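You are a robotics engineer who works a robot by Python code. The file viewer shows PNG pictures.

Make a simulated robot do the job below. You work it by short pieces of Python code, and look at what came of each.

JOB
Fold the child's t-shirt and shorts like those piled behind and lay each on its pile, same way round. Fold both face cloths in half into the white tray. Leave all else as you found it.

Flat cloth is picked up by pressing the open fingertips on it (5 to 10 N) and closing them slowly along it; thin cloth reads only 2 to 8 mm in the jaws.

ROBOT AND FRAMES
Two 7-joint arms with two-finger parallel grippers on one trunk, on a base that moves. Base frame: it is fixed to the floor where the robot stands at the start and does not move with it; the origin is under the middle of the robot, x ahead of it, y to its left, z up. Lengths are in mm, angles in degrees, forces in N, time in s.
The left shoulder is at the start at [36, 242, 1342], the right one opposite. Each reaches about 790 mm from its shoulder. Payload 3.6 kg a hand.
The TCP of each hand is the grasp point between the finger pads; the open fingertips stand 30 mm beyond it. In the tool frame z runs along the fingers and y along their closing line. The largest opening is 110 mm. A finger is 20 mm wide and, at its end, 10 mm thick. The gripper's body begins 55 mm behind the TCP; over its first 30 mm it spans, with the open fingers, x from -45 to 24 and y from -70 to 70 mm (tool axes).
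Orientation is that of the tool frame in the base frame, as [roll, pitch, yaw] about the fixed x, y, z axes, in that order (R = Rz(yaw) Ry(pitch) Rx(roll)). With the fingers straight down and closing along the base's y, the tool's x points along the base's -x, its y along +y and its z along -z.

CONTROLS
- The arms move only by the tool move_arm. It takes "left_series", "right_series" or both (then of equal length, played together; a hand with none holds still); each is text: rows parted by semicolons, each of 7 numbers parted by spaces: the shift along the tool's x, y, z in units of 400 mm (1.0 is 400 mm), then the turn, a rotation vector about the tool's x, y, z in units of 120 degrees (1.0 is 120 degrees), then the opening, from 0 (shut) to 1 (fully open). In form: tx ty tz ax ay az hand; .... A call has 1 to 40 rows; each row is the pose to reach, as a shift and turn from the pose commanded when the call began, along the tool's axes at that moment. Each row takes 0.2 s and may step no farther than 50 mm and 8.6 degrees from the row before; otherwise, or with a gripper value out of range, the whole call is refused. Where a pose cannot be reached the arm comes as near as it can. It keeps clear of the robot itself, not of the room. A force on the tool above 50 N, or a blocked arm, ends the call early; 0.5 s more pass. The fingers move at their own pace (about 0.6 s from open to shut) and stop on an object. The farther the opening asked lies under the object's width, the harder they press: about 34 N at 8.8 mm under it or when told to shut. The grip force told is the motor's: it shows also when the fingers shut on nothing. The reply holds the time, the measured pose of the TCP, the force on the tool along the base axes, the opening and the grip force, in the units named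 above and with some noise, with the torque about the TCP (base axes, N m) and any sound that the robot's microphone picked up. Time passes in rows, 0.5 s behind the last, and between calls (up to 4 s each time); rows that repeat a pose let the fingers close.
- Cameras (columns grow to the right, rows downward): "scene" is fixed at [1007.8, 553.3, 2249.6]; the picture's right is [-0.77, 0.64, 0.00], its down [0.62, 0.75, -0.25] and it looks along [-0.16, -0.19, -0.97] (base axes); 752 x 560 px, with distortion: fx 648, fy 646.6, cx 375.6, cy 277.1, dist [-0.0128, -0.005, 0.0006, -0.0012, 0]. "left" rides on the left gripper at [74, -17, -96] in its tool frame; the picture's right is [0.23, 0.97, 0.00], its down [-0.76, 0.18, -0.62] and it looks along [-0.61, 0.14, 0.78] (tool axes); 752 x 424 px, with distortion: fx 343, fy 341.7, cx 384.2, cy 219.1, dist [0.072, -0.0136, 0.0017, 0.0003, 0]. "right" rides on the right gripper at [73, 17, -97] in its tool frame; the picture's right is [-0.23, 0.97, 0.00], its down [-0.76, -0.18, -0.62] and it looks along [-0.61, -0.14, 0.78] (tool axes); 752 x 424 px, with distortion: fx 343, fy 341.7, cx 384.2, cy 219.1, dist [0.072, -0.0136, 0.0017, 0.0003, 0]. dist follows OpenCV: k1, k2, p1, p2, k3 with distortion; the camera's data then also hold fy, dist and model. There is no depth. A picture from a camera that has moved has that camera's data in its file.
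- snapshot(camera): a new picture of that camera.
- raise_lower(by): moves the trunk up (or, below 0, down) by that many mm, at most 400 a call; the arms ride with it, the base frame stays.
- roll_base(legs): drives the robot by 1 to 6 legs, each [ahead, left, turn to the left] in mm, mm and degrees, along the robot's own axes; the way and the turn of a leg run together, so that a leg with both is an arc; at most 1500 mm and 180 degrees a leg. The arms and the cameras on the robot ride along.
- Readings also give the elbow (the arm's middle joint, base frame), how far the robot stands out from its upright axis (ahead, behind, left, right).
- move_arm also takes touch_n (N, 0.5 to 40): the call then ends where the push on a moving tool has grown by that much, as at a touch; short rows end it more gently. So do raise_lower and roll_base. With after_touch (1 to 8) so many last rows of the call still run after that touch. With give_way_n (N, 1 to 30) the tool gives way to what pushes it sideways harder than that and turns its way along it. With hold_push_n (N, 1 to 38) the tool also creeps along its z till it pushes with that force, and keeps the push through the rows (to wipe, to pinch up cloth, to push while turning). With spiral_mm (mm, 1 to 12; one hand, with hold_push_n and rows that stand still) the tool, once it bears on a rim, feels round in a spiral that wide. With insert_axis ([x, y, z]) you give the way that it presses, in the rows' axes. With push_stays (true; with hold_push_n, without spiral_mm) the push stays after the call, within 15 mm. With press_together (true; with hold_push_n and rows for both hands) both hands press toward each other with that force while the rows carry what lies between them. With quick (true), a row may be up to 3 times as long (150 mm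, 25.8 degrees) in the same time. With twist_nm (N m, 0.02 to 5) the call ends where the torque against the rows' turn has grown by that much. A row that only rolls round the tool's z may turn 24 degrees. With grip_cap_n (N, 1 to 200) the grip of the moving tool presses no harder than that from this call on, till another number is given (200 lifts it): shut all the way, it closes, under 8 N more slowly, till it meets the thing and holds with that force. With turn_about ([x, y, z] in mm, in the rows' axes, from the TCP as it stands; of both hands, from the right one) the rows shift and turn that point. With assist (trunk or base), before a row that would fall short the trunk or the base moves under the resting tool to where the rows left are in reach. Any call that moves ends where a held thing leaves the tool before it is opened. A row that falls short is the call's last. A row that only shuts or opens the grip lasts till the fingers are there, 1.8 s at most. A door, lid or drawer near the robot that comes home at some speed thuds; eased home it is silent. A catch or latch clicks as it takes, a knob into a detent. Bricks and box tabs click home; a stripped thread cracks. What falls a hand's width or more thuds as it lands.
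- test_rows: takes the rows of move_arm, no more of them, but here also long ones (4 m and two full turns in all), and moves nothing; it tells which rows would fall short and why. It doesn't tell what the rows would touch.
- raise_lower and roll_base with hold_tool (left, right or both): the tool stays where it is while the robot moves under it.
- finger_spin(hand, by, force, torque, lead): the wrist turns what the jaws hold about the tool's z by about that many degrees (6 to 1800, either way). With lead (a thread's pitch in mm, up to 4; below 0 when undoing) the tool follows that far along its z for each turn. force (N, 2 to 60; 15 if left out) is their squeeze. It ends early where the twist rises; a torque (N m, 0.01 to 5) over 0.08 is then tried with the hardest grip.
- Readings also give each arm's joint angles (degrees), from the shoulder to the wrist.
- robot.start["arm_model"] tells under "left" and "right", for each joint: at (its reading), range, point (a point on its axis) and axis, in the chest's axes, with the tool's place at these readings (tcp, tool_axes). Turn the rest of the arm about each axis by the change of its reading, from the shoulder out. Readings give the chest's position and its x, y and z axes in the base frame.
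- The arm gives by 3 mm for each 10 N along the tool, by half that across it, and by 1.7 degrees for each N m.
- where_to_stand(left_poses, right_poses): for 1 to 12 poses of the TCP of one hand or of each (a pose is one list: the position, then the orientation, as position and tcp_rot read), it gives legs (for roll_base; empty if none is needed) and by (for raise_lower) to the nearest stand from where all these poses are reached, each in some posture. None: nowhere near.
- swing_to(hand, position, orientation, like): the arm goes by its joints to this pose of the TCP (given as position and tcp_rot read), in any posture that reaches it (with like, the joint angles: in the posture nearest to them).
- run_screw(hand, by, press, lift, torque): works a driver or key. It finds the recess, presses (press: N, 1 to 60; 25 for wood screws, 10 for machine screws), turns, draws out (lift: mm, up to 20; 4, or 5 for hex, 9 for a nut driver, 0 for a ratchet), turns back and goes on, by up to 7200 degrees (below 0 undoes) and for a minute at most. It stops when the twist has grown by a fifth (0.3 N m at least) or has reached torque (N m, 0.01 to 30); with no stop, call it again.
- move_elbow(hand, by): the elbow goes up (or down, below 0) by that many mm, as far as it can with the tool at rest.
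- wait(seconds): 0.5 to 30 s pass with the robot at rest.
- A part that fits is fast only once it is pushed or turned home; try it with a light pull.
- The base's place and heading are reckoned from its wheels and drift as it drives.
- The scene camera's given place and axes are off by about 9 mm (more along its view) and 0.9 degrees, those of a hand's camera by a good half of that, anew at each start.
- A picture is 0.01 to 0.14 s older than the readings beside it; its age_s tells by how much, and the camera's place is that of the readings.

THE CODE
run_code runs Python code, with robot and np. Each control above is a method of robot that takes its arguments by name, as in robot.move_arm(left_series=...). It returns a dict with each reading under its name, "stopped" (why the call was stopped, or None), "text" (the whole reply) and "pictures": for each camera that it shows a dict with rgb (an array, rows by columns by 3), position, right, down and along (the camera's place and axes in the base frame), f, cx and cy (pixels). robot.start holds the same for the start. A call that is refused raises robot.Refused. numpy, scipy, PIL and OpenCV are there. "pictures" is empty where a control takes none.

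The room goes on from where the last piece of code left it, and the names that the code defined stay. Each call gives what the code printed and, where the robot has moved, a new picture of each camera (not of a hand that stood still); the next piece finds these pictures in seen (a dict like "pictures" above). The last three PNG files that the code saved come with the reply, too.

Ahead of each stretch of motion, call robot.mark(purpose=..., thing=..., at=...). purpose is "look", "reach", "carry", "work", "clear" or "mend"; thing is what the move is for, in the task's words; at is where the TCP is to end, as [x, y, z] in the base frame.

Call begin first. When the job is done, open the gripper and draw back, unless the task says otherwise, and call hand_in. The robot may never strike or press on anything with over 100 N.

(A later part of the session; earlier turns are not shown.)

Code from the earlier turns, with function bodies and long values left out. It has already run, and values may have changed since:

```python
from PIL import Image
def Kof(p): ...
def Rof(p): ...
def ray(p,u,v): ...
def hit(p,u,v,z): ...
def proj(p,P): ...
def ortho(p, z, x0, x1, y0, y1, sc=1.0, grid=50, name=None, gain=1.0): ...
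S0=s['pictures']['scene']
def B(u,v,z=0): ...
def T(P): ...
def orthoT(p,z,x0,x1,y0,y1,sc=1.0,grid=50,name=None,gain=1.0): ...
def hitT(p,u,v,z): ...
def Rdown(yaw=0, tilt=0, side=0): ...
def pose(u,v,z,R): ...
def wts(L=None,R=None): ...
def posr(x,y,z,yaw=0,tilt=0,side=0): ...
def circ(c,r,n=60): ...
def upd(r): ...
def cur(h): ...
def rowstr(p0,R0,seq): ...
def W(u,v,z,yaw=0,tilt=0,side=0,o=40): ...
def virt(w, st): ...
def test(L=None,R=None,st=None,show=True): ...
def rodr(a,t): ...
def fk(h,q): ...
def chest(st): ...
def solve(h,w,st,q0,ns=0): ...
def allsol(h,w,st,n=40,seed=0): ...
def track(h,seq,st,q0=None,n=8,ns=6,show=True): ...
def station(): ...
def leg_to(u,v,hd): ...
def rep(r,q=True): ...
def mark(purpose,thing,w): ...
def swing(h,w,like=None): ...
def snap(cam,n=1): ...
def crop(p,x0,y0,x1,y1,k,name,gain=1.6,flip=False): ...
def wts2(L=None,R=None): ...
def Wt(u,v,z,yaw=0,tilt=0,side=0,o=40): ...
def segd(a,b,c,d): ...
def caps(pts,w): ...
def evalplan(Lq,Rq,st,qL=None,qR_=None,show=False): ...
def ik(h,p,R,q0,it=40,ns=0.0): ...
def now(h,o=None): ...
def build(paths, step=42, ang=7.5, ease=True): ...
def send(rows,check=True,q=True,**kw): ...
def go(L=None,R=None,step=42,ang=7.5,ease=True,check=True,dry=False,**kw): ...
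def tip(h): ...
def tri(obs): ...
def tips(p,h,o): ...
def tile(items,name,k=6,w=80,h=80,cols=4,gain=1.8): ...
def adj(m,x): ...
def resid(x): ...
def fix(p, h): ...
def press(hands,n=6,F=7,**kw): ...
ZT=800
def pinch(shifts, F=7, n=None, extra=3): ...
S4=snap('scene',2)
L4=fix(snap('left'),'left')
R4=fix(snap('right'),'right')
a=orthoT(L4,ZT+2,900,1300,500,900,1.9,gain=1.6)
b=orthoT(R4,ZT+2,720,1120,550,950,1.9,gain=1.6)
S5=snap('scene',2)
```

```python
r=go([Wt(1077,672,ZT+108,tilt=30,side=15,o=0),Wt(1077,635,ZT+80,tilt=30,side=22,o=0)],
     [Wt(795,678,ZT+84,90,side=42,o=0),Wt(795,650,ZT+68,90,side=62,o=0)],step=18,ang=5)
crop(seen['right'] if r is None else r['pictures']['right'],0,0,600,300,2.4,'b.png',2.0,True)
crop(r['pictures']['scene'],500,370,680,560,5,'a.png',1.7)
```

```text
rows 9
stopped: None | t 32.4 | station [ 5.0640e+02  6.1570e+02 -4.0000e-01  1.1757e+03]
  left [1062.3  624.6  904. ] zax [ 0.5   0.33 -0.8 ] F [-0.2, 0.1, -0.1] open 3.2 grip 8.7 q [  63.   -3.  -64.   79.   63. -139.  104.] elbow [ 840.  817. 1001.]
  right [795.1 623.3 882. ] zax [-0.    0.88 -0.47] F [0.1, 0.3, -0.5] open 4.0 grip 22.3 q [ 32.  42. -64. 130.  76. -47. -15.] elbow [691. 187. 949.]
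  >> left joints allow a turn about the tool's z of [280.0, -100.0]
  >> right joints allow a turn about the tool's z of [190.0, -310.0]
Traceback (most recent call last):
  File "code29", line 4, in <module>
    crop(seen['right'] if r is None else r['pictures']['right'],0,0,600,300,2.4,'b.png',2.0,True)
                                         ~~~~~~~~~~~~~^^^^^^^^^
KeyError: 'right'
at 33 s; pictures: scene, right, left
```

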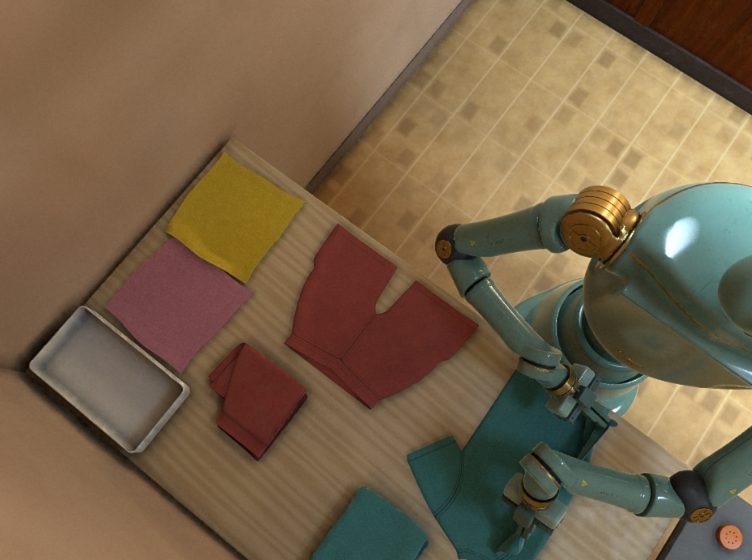

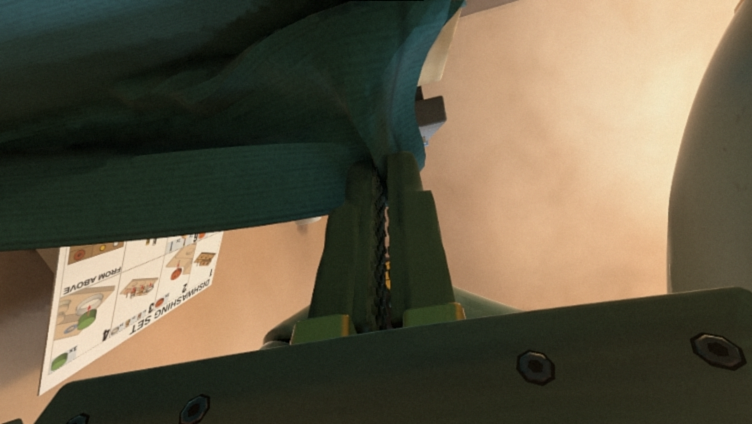

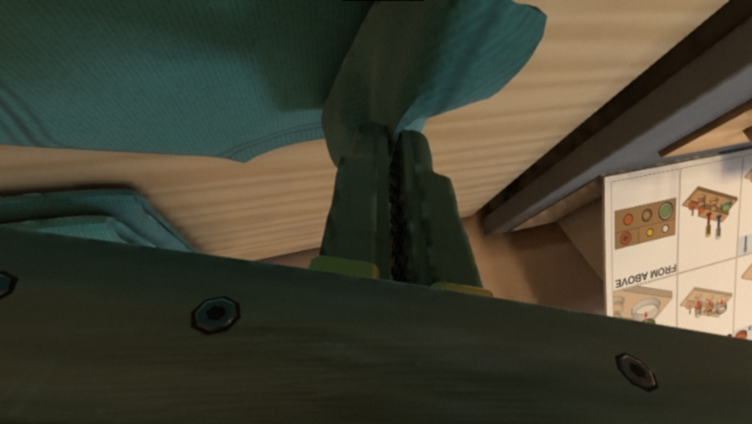

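```python
crop(seen['right'],0,0,600,300,2.4,'b.png',2.6,True)
crop(snap('scene',3),490,370,670,560,5,'a.png',1.7)
crop(seen['left'],100,0,700,300,2.4,'c.png',2.0,True)
```

```text
at 33 s; pictures: b.png, a.png, c.png
```

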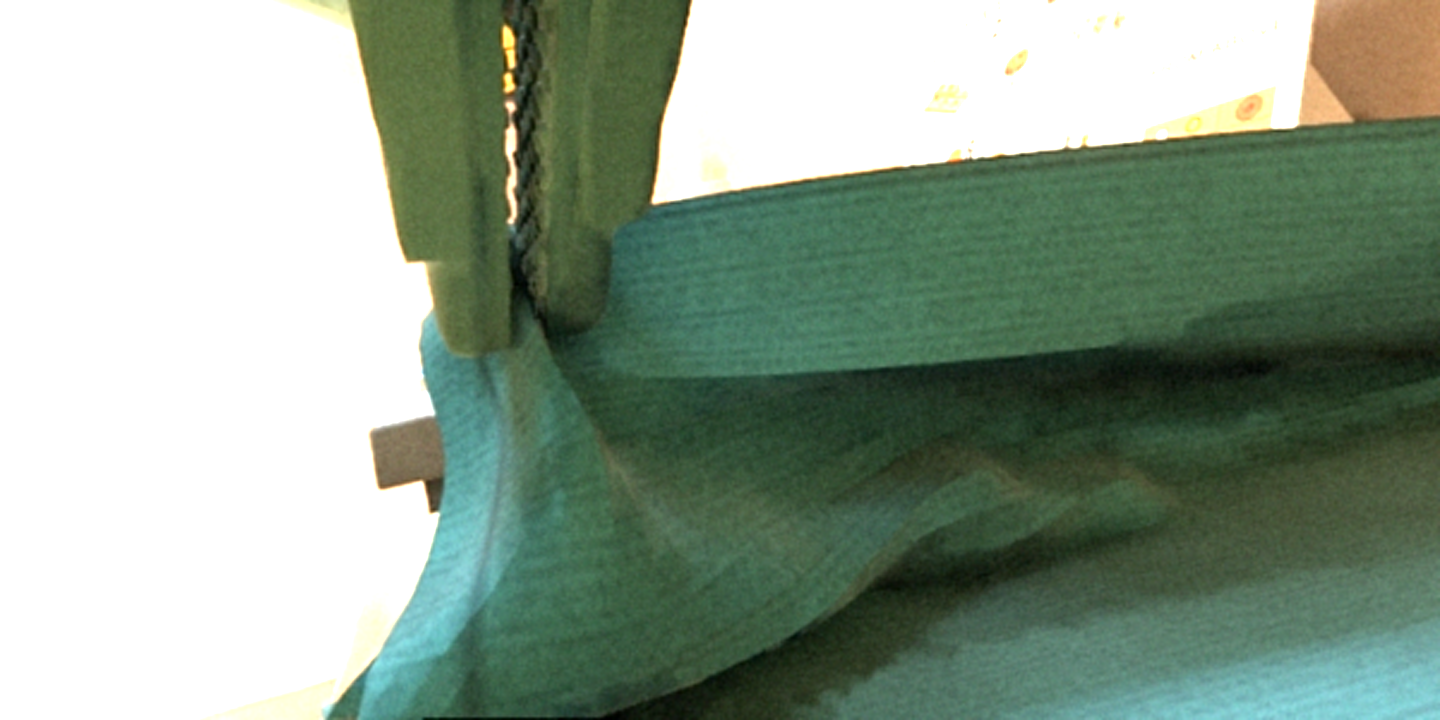

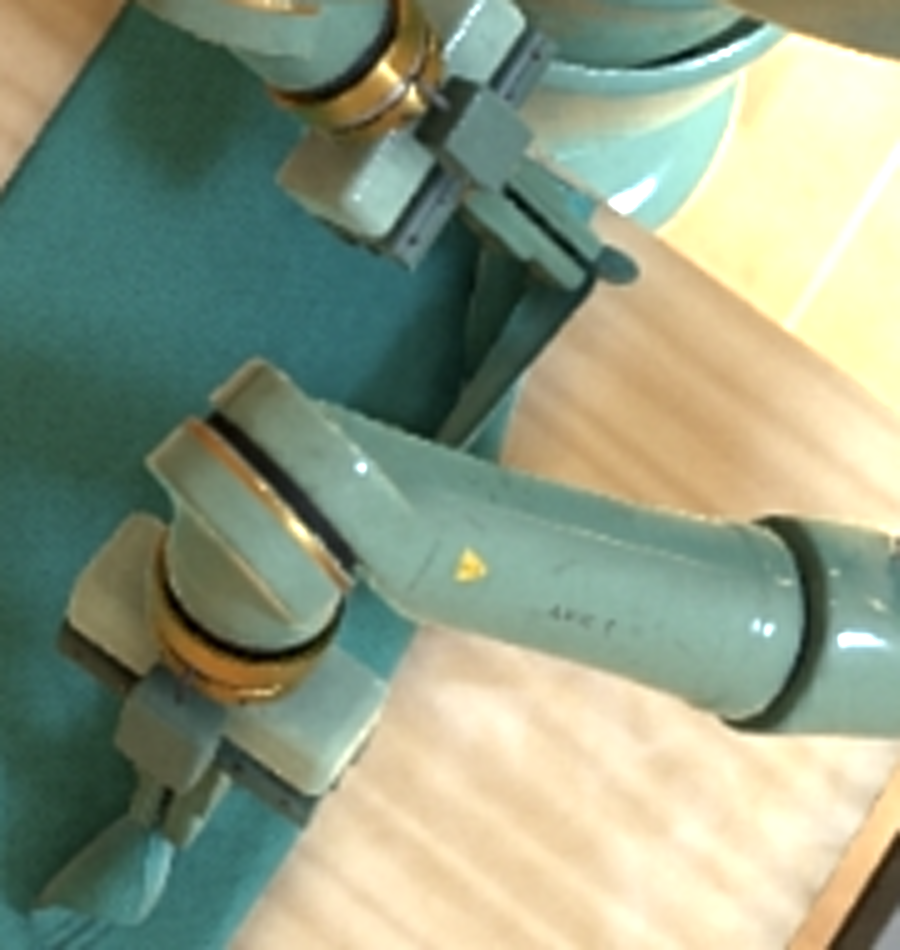

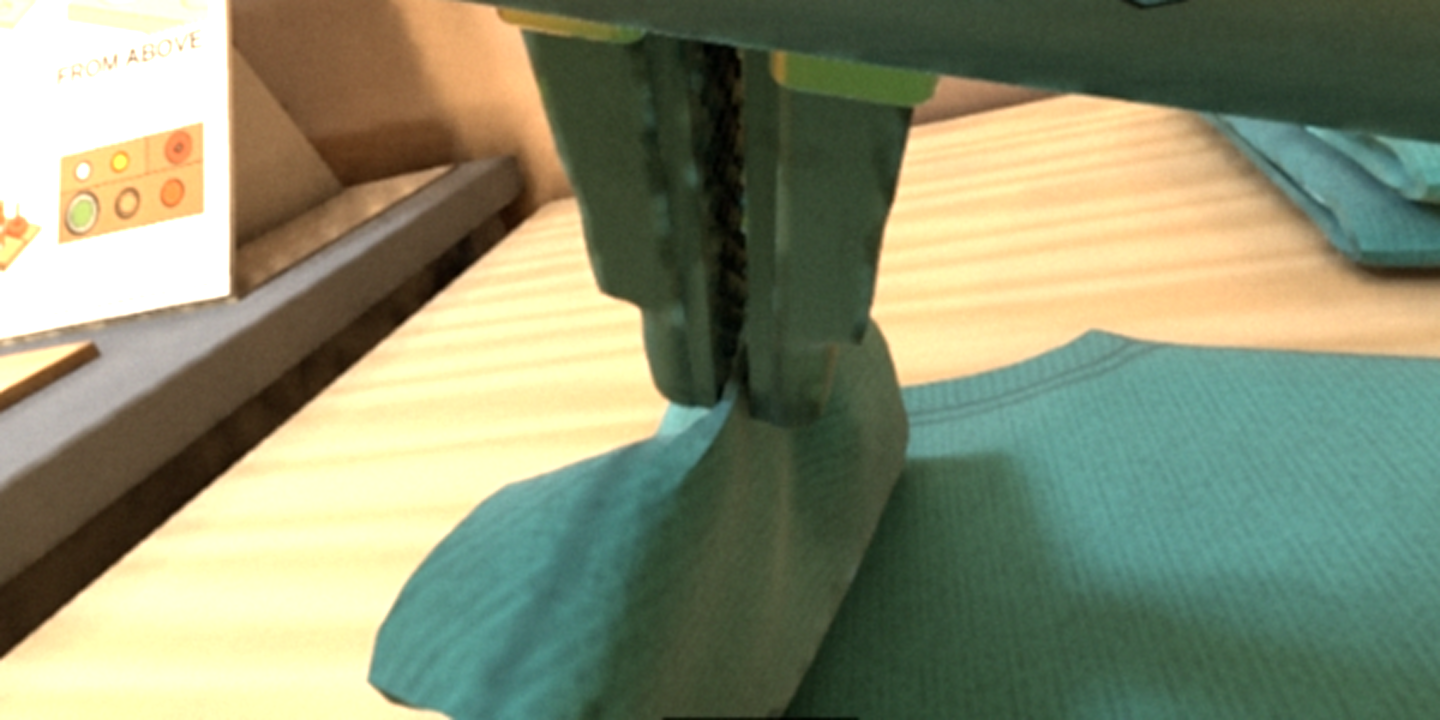

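```python
S6=snap('scene',3)
orthoT(S6,ZT+8,720,1250,300,900,1.8,gain=1.6,name='a.png');
```

```text
at 33 s; pictures: a.png
```

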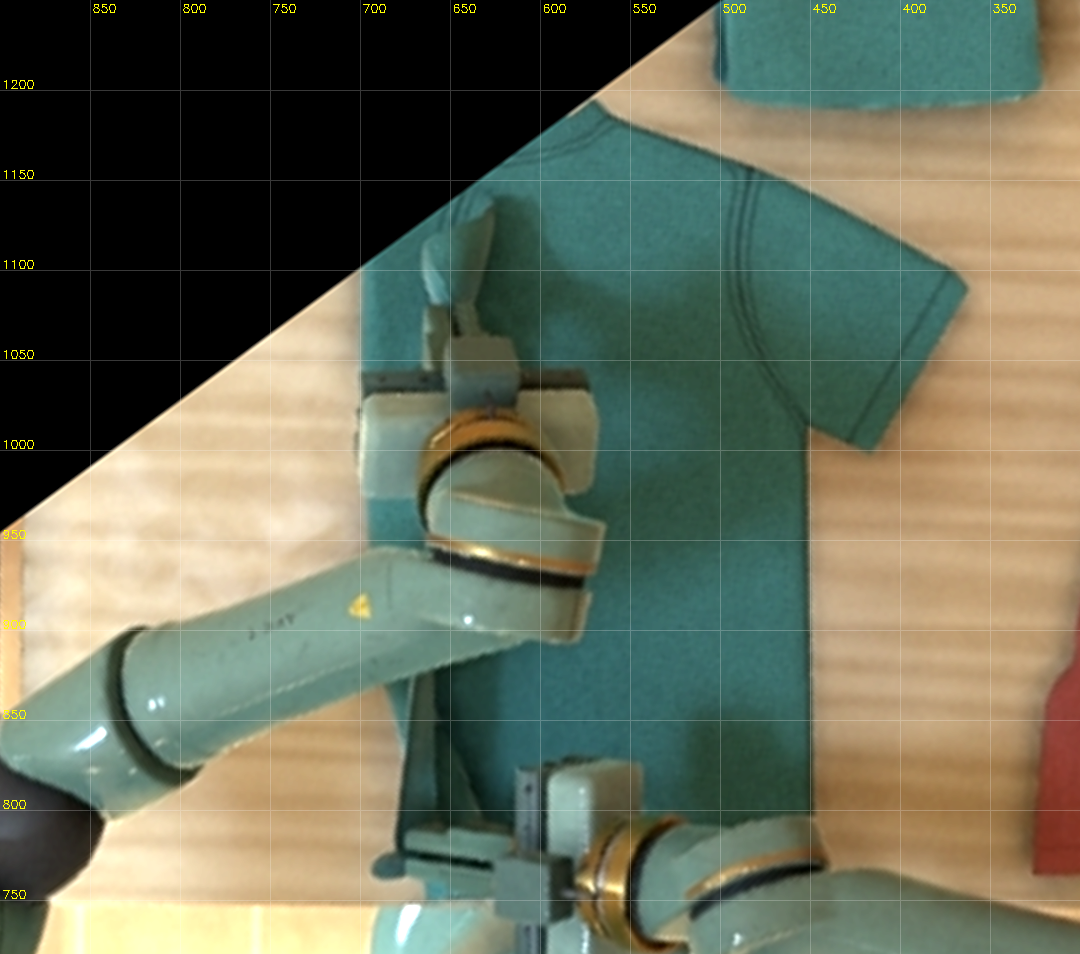

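```python
mark('work',"fold the t-shirt's left side in",Wt(1077,610,ZT+24,tilt=30,side=28))
r=go([Wt(1077,618,ZT+52,tilt=30,side=26,o=0),Wt(1077,610,ZT+24,tilt=30,side=28,o=0)],
     [Wt(793,640,ZT+54,90,side=64,o=0),Wt(792,634,ZT+40,90,side=64,o=0)],step=14,ang=5)
S6=snap('scene',2)
orthoT(S6,ZT+8,720,1250,300,900,1.8,gain=1.6,name='a.png');
```

```text
rows 5
stopped: None | t 34.0 | station [ 5.0640e+02  6.1570e+02 -4.0000e-01  1.1761e+03]
  left [1061.6  597.9  847.1] zax [ 0.5   0.4  -0.77] F [-0.2, -0.3, 0.1] open 3.2 grip 8.6 q [  64.  -10.  -74.   62.   55. -126.  100.] elbow [ 833.  778. 1006.]
  right [791.8 607.4 853.1] zax [ 0.    0.9  -0.44] F [0.3, 0.4, 0.2] open 4.0 grip 22.8 q [ 29.  45. -65. 127.  80. -39. -29.] elbow [673. 172. 953.]
  >> left joints allow a turn about the tool's z of [280.0, -90.0]
  >> right joints allow a turn about the tool's z of [200.0, -310.0]
at 34 s; pictures: scene, right, left, a.png
```

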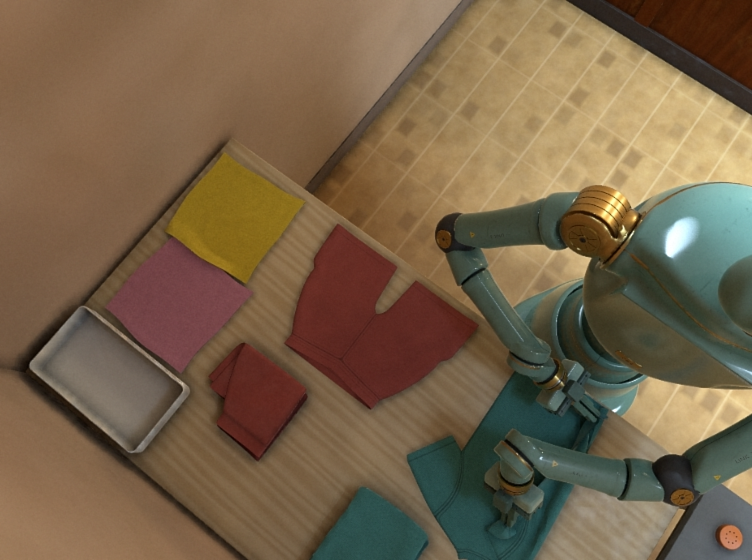

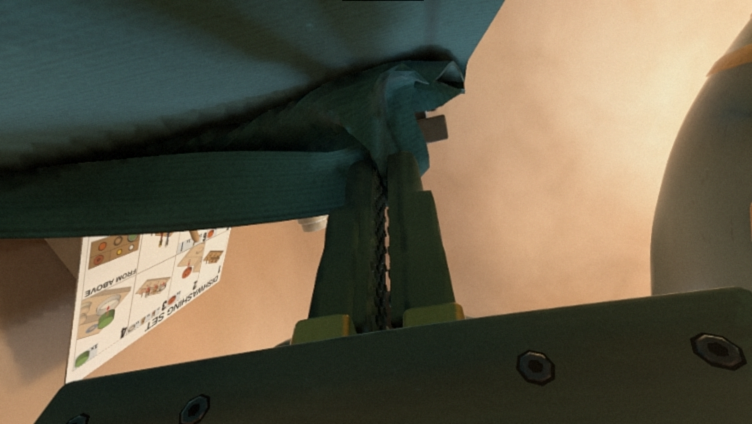

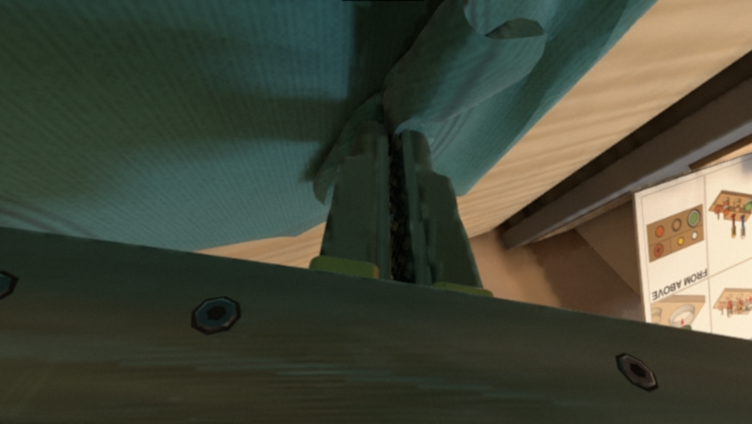

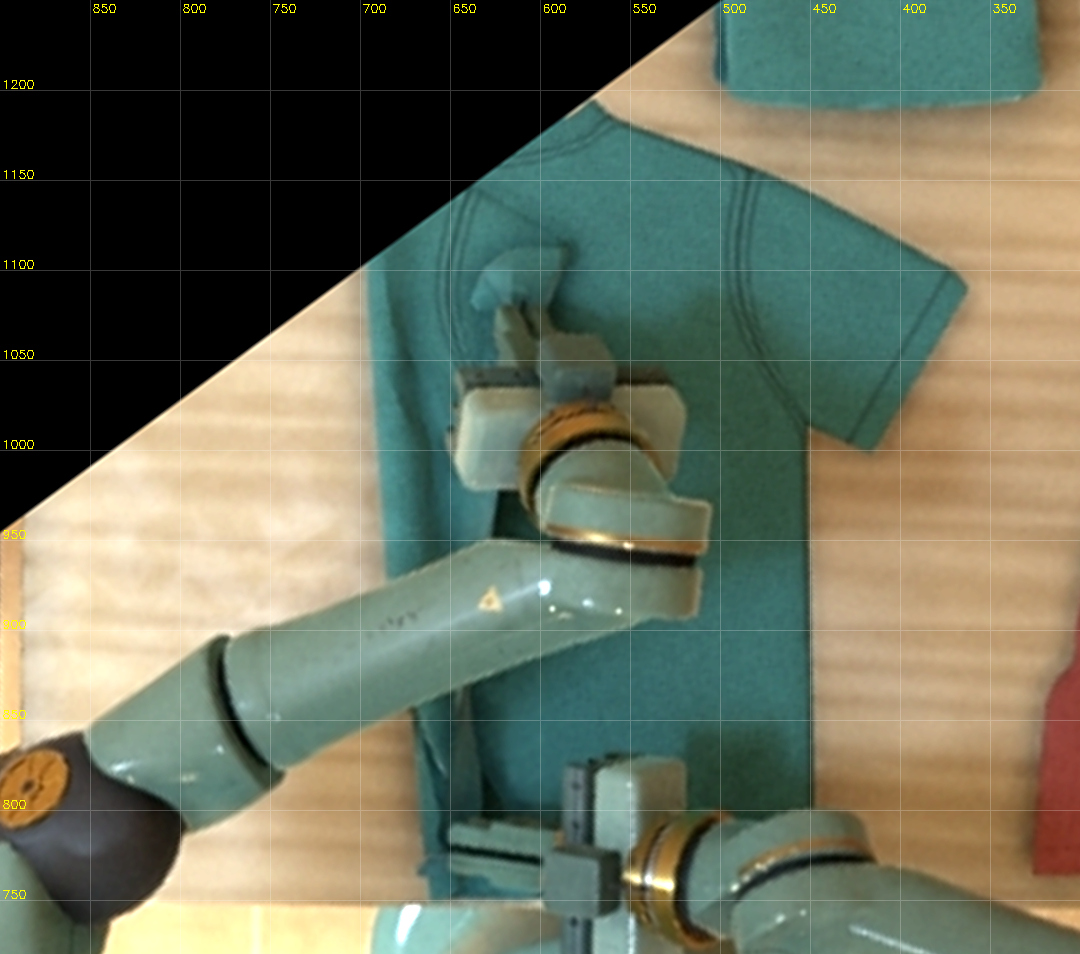

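```python
mark('mend',"t-shirt's left side, bunched at the hem",Wt(802,692,ZT+62,90,side=66))
r=go([Wt(1076,640,ZT+60,tilt=30,side=22,o=0),Wt(1075,690,ZT+88,tilt=30,side=14,o=0)],
     [Wt(796,680,ZT+68,90,side=58,o=0),Wt(800,738,ZT+50,90,side=36,o=0)],step=18,ang=5)
S6=snap('scene',2)
orthoT(S6,ZT+8,720,1250,300,900,1.8,gain=1.6,name='a.png');
```

```text
rows 8
stopped: None | t 36.3 | station [ 5.064e+02  6.157e+02 -4.000e-01  1.175e+03]
  left [1059.8  683.6  912.5] zax [ 0.5   0.22 -0.84] F [-0.3, -0.3, -0.2] open 3.2 grip 9.1 q [  61.   10.  -60.   95.   68. -136.  103.] elbow [835. 889. 990.]
  right [799.6 720.2 874.3] zax [-0.    0.59 -0.81] F [-0.7, -0.2, 0.3] open 4.0 grip 22.3 q [ 50.  13. -76. 120.  72. -90.  29.] elbow [789. 333. 941.]
  >> left joints allow a turn about the tool's z of [280.0, -90.0]
  >> right joints allow a turn about the tool's z of [160.0, -330.0]
at 37 s; pictures: scene, right, left, a.png
```

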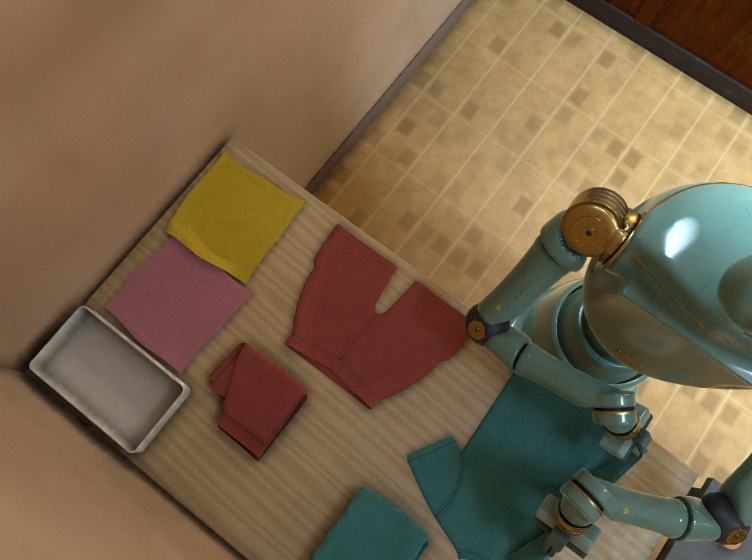

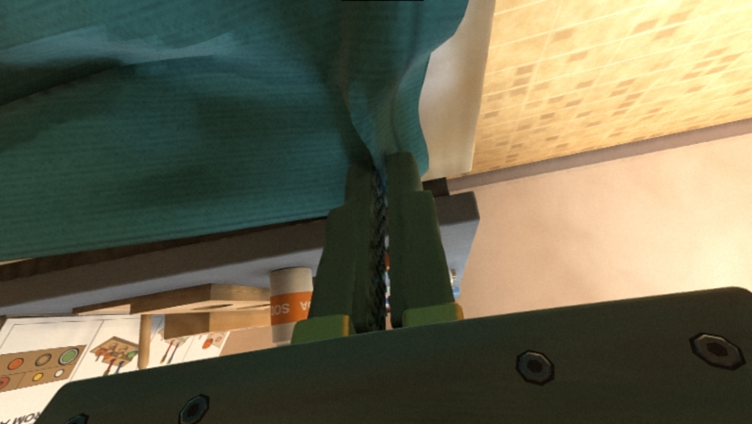

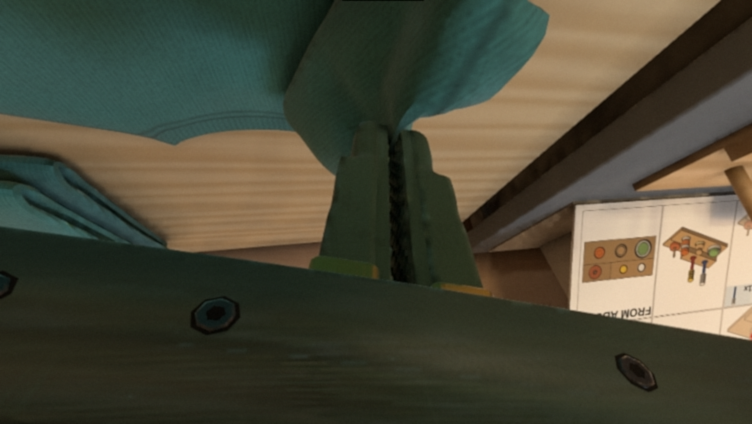

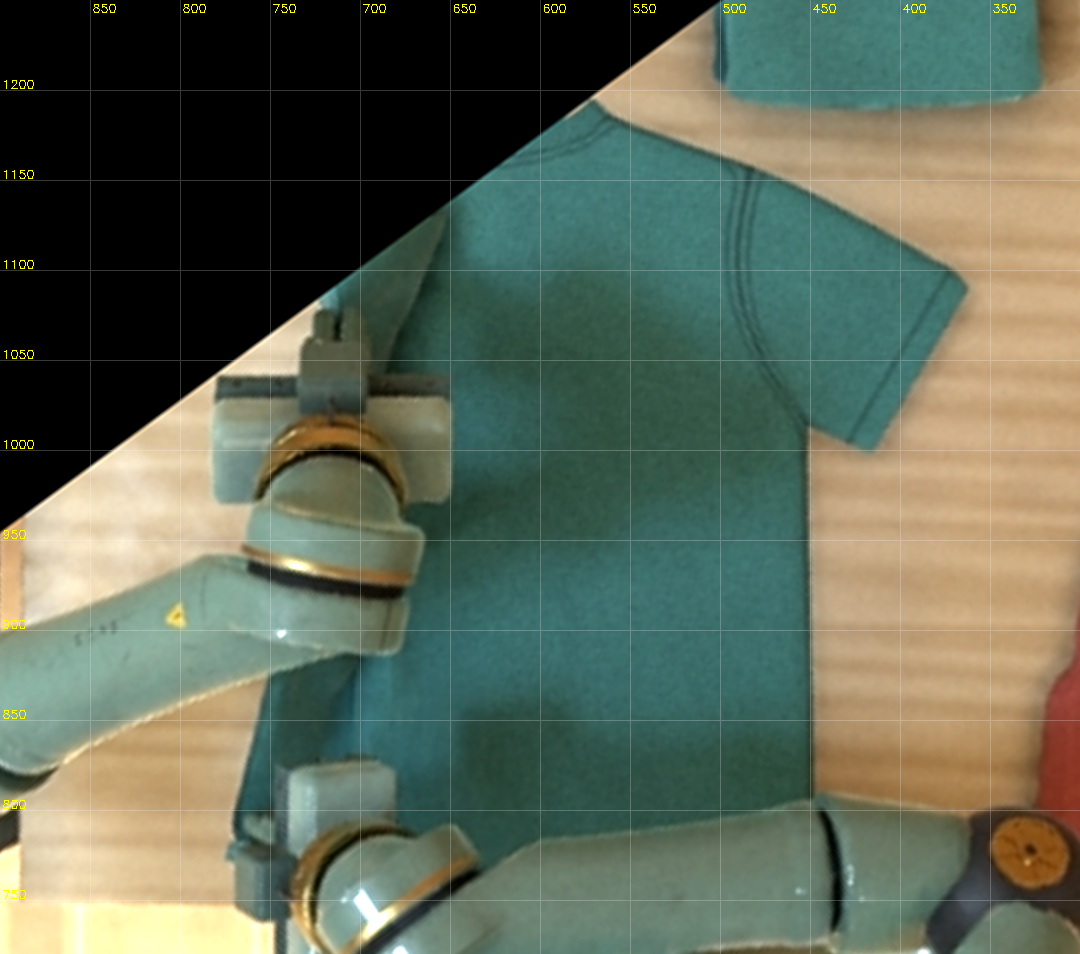

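```python
mark('work',"fold the t-shirt's left side in",Wt(1077,614,ZT+24,tilt=30,side=28))
r=go([Wt(1076,668,ZT+80,tilt=30,side=18,o=0),Wt(1077,640,ZT+58,tilt=30,side=24,o=0),Wt(1077,614,ZT+24,tilt=30,side=28,o=0)],
     [Wt(799,718,ZT+58,90,side=68,o=0),Wt(797,690,ZT+57,90,side=70,o=0),Wt(795,668,ZT+45,90,side=68,o=0)],step=14,ang=6)
S6=snap('scene',2)
orthoT(S6,ZT+8,720,1250,300,900,1.8,gain=1.6,name='a.png');
```

```text
rows 13
stopped: None | t 39.6 | station [ 5.0640e+02  6.1570e+02 -4.0000e-01  1.1755e+03]
  left [1062.5  602.1  848.5] zax [ 0.5   0.4  -0.77] F [-0.4, 0.1, 0.1] open 3.2 grip 8.8 q [  64.   -9.  -73.   64.   55. -127.  100.] elbow [ 834.  782. 1004.]
  right [795.1 640.1 856.2] zax [-0.    0.93 -0.37] F [0.5, 0.0, -0.3] open 4.0 grip 22.9 q [ 31.  40. -68. 123.  80. -35. -30.] elbow [688. 195. 940.]
  >> left joints allow a turn about the tool's z of [280.0, -90.0]
  >> right joints allow a turn about the tool's z of [200.0, -320.0]
at 40 s; pictures: scene, right, left, a.png
```

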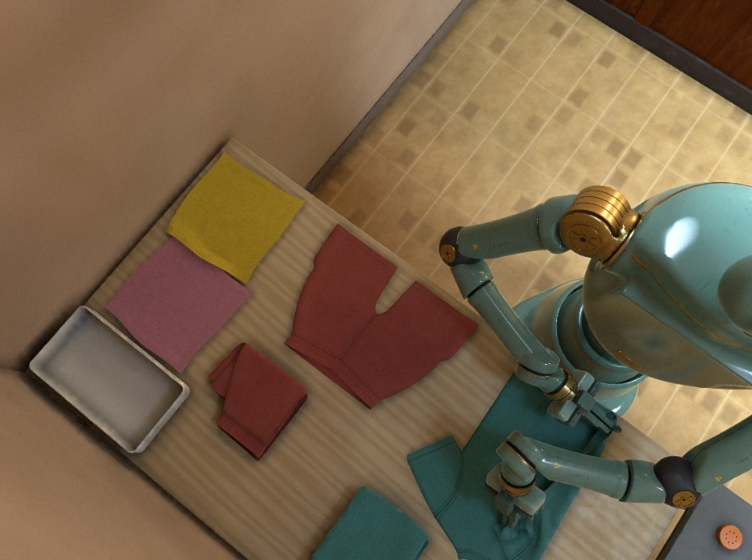

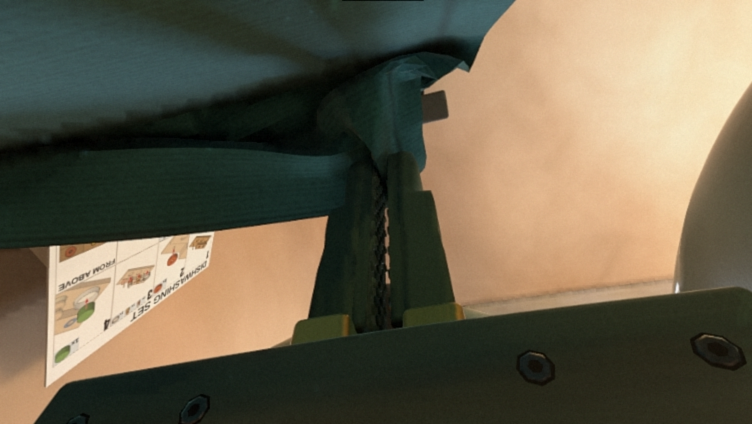

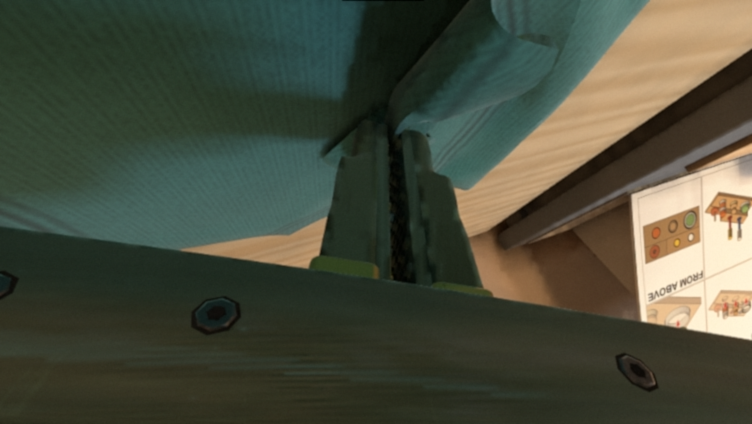

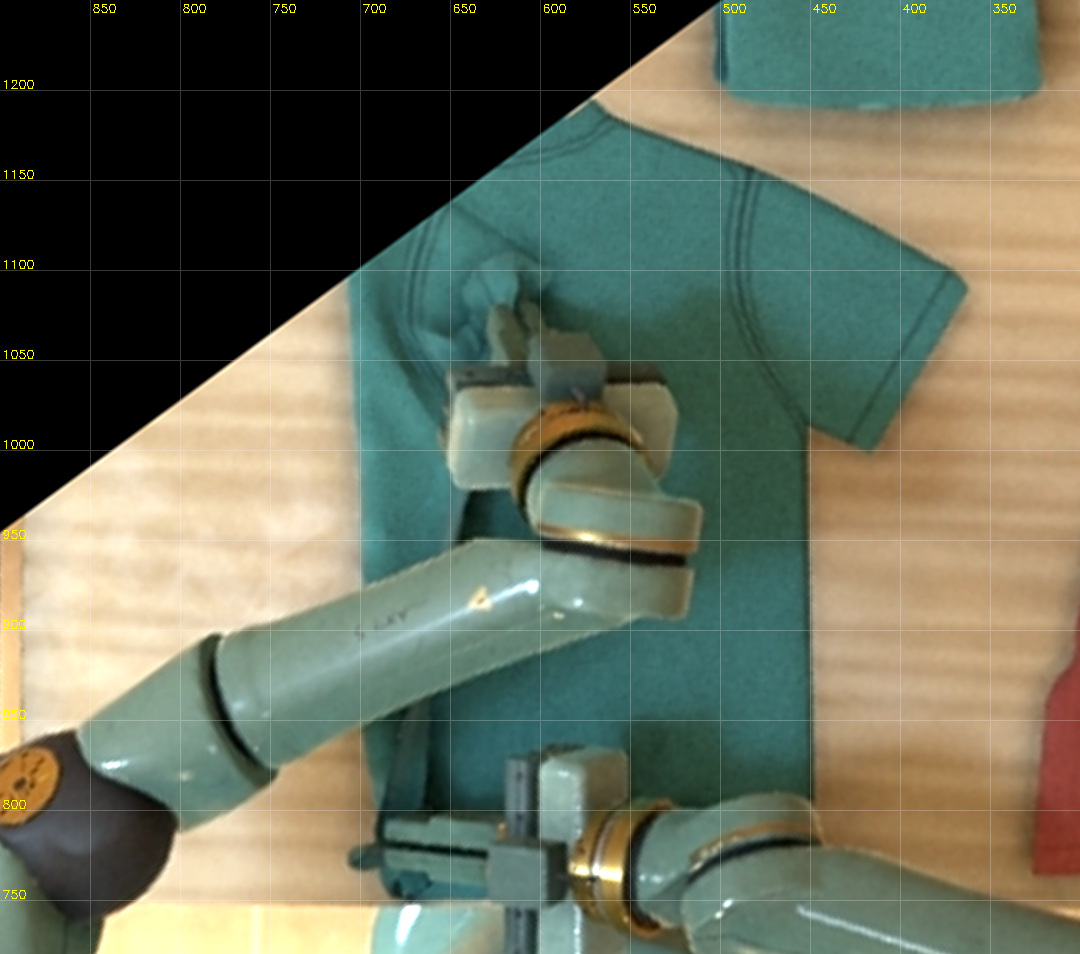

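```python
mark('clear',"t-shirt's left side",Wt(1077,600,ZT+110,tilt=30))
rows={'left':[Wt(1077,612,ZT+24,tilt=30,side=28,o=10),Wt(1077,608,ZT+24,tilt=30,side=28,o=22),Wt(1077,600,ZT+26,tilt=30,side=28,o=28),Wt(1077,588,ZT+27,tilt=30,side=26,o=28),Wt(1077,572,ZT+29,tilt=30,side=22,o=28),Wt(1077,560,ZT+42,tilt=30,side=18,o=28)],
      'right':[Wt(795,660,ZT+43,90,side=68,o=0),Wt(795,652,ZT+41,90,side=68,o=12),Wt(793,650,ZT+41,90,side=68,o=26),Wt(791,646,ZT+42,90,side=68,o=40),Wt(791,630,ZT+48,90,side=66,o=40),Wt(791,612,ZT+58,90,side=60,o=40)]}
r=send(rows,q=False)
r=go([Wt(1070,570,ZT+85,tilt=30,side=8,o=36),Wt(1060,640,ZT+120,tilt=30,o=40)],[Wt(795,600,ZT+90,70,side=35,o=40),Wt(810,630,ZT+120,30,o=40)])
S6=snap('scene',2)
orthoT(S6,ZT+8,720,1250,300,900,1.8,gain=1.6,name='a.png');
```

```text
stopped: None | t 41.1 | station [ 5.0640e+02  6.1570e+02 -4.0000e-01  1.1759e+03]
  left [1061.1  550.9  865.7] zax [ 0.5   0.27 -0.82] F [0.0, 0.0, 0.1] open 28.3 grip 0.1 
  right [790.9 586.  872.7] zax [ 0.    0.87 -0.5 ] F [0.1, -0.1, -0.4] open 39.6 grip 0.0 
  >> left joints allow a turn about the tool's z of [280.0, -90.0]
  >> right joints allow a turn about the tool's z of [190.0, -300.0]
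rows 12
NOT SENT: right hand would fall short: row 11, 12 (row 11: the arm would meet the robot's body; short by 12.0 mm and 8.0 degrees; the last pose is in reach with the trunk moved by 50.0 mm; with assist the robot looks for a place from which the rows are in reach)
at 41 s; pictures: scene, right, left, a.png
```

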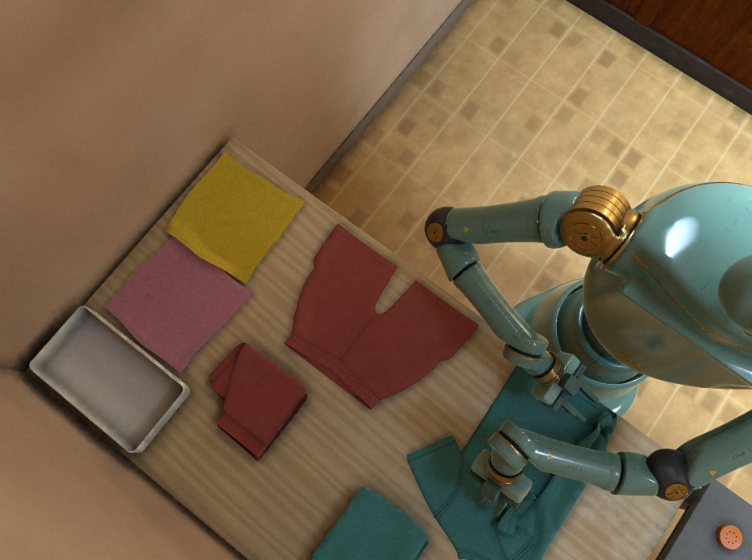

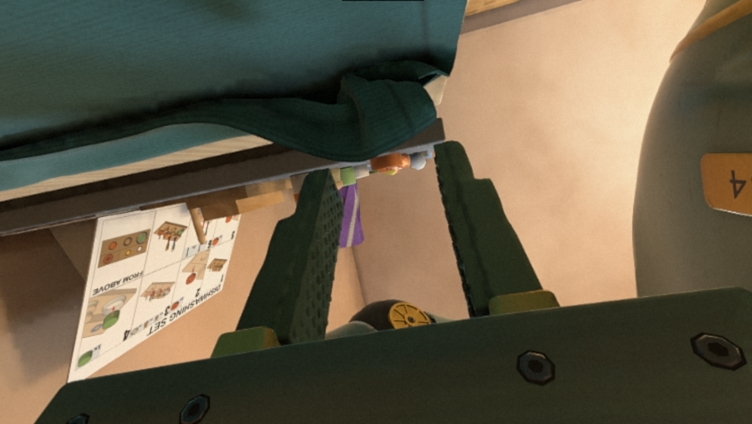

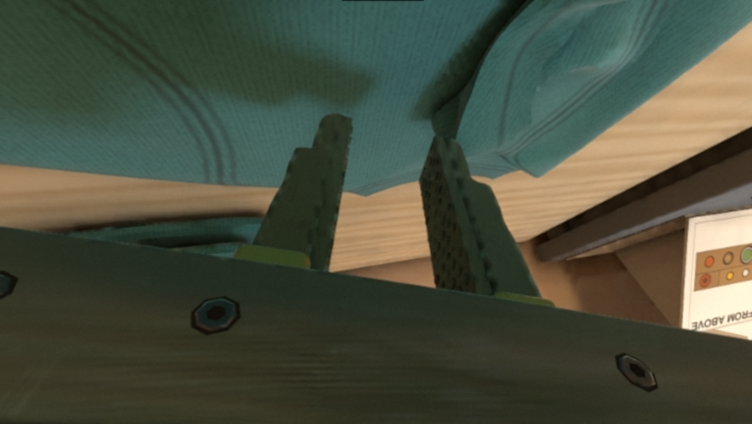

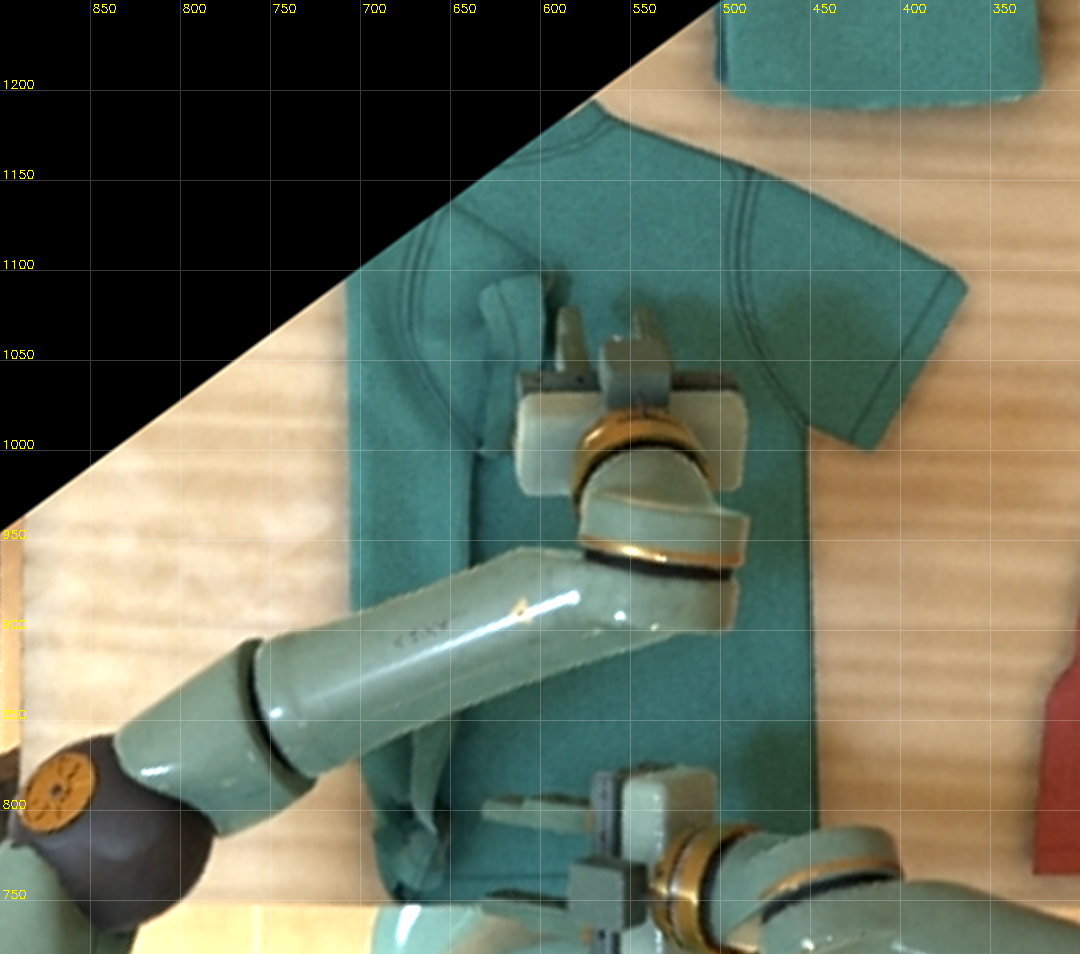

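```python
r=go([Wt(1075,580,ZT+90,tilt=30,side=8,o=30),Wt(1085,690,ZT+125,tilt=25,o=30)],[Wt(795,620,ZT+85,90,side=30,o=34),Wt(800,670,ZT+100,90,o=30)])
R7=fix(snap('right',3),'right'); L7=fix(snap('left',2),'left')
crop(R7,0,0,600,300,2.4,'b.png',2.0,True)
orthoT(R7,ZT+8,720,1080,560,800,3,gain=1.8,name='a.png');
orthoT(L7,ZT+8,950,1300,400,850,2.5,gain=1.8,name='c.png');
```

```text
rows 9
stopped: None | t 43.4 | station [ 5.0630e+02  6.1570e+02 -4.0000e-01  1.1756e+03]
  left [1073.1  689.8  952.7] zax [ 0.42  0.   -0.91] F [0.0, -0.3, 0.0] open 28.3 grip 0.1 q [  63.   13.  -50.   95.   79. -131.  100.] elbow [ 843.  907. 1006.]
  right [799.8 669.7 929.6] zax [ 0.01 -0.   -1.  ] F [-0.2, 0.2, 0.1] open 30.6 grip 0.0 q [  87.    2.  -91.  116.  116. -115.   62.] elbow [ 887.  395. 1108.]
  >> left joints allow a turn about the tool's z of [270.0, -100.0]
  >> right joints allow a turn about the tool's z of [40.0, -260.0]
at 43 s; pictures: scene, right, left, b.png, a.png, c.png
```

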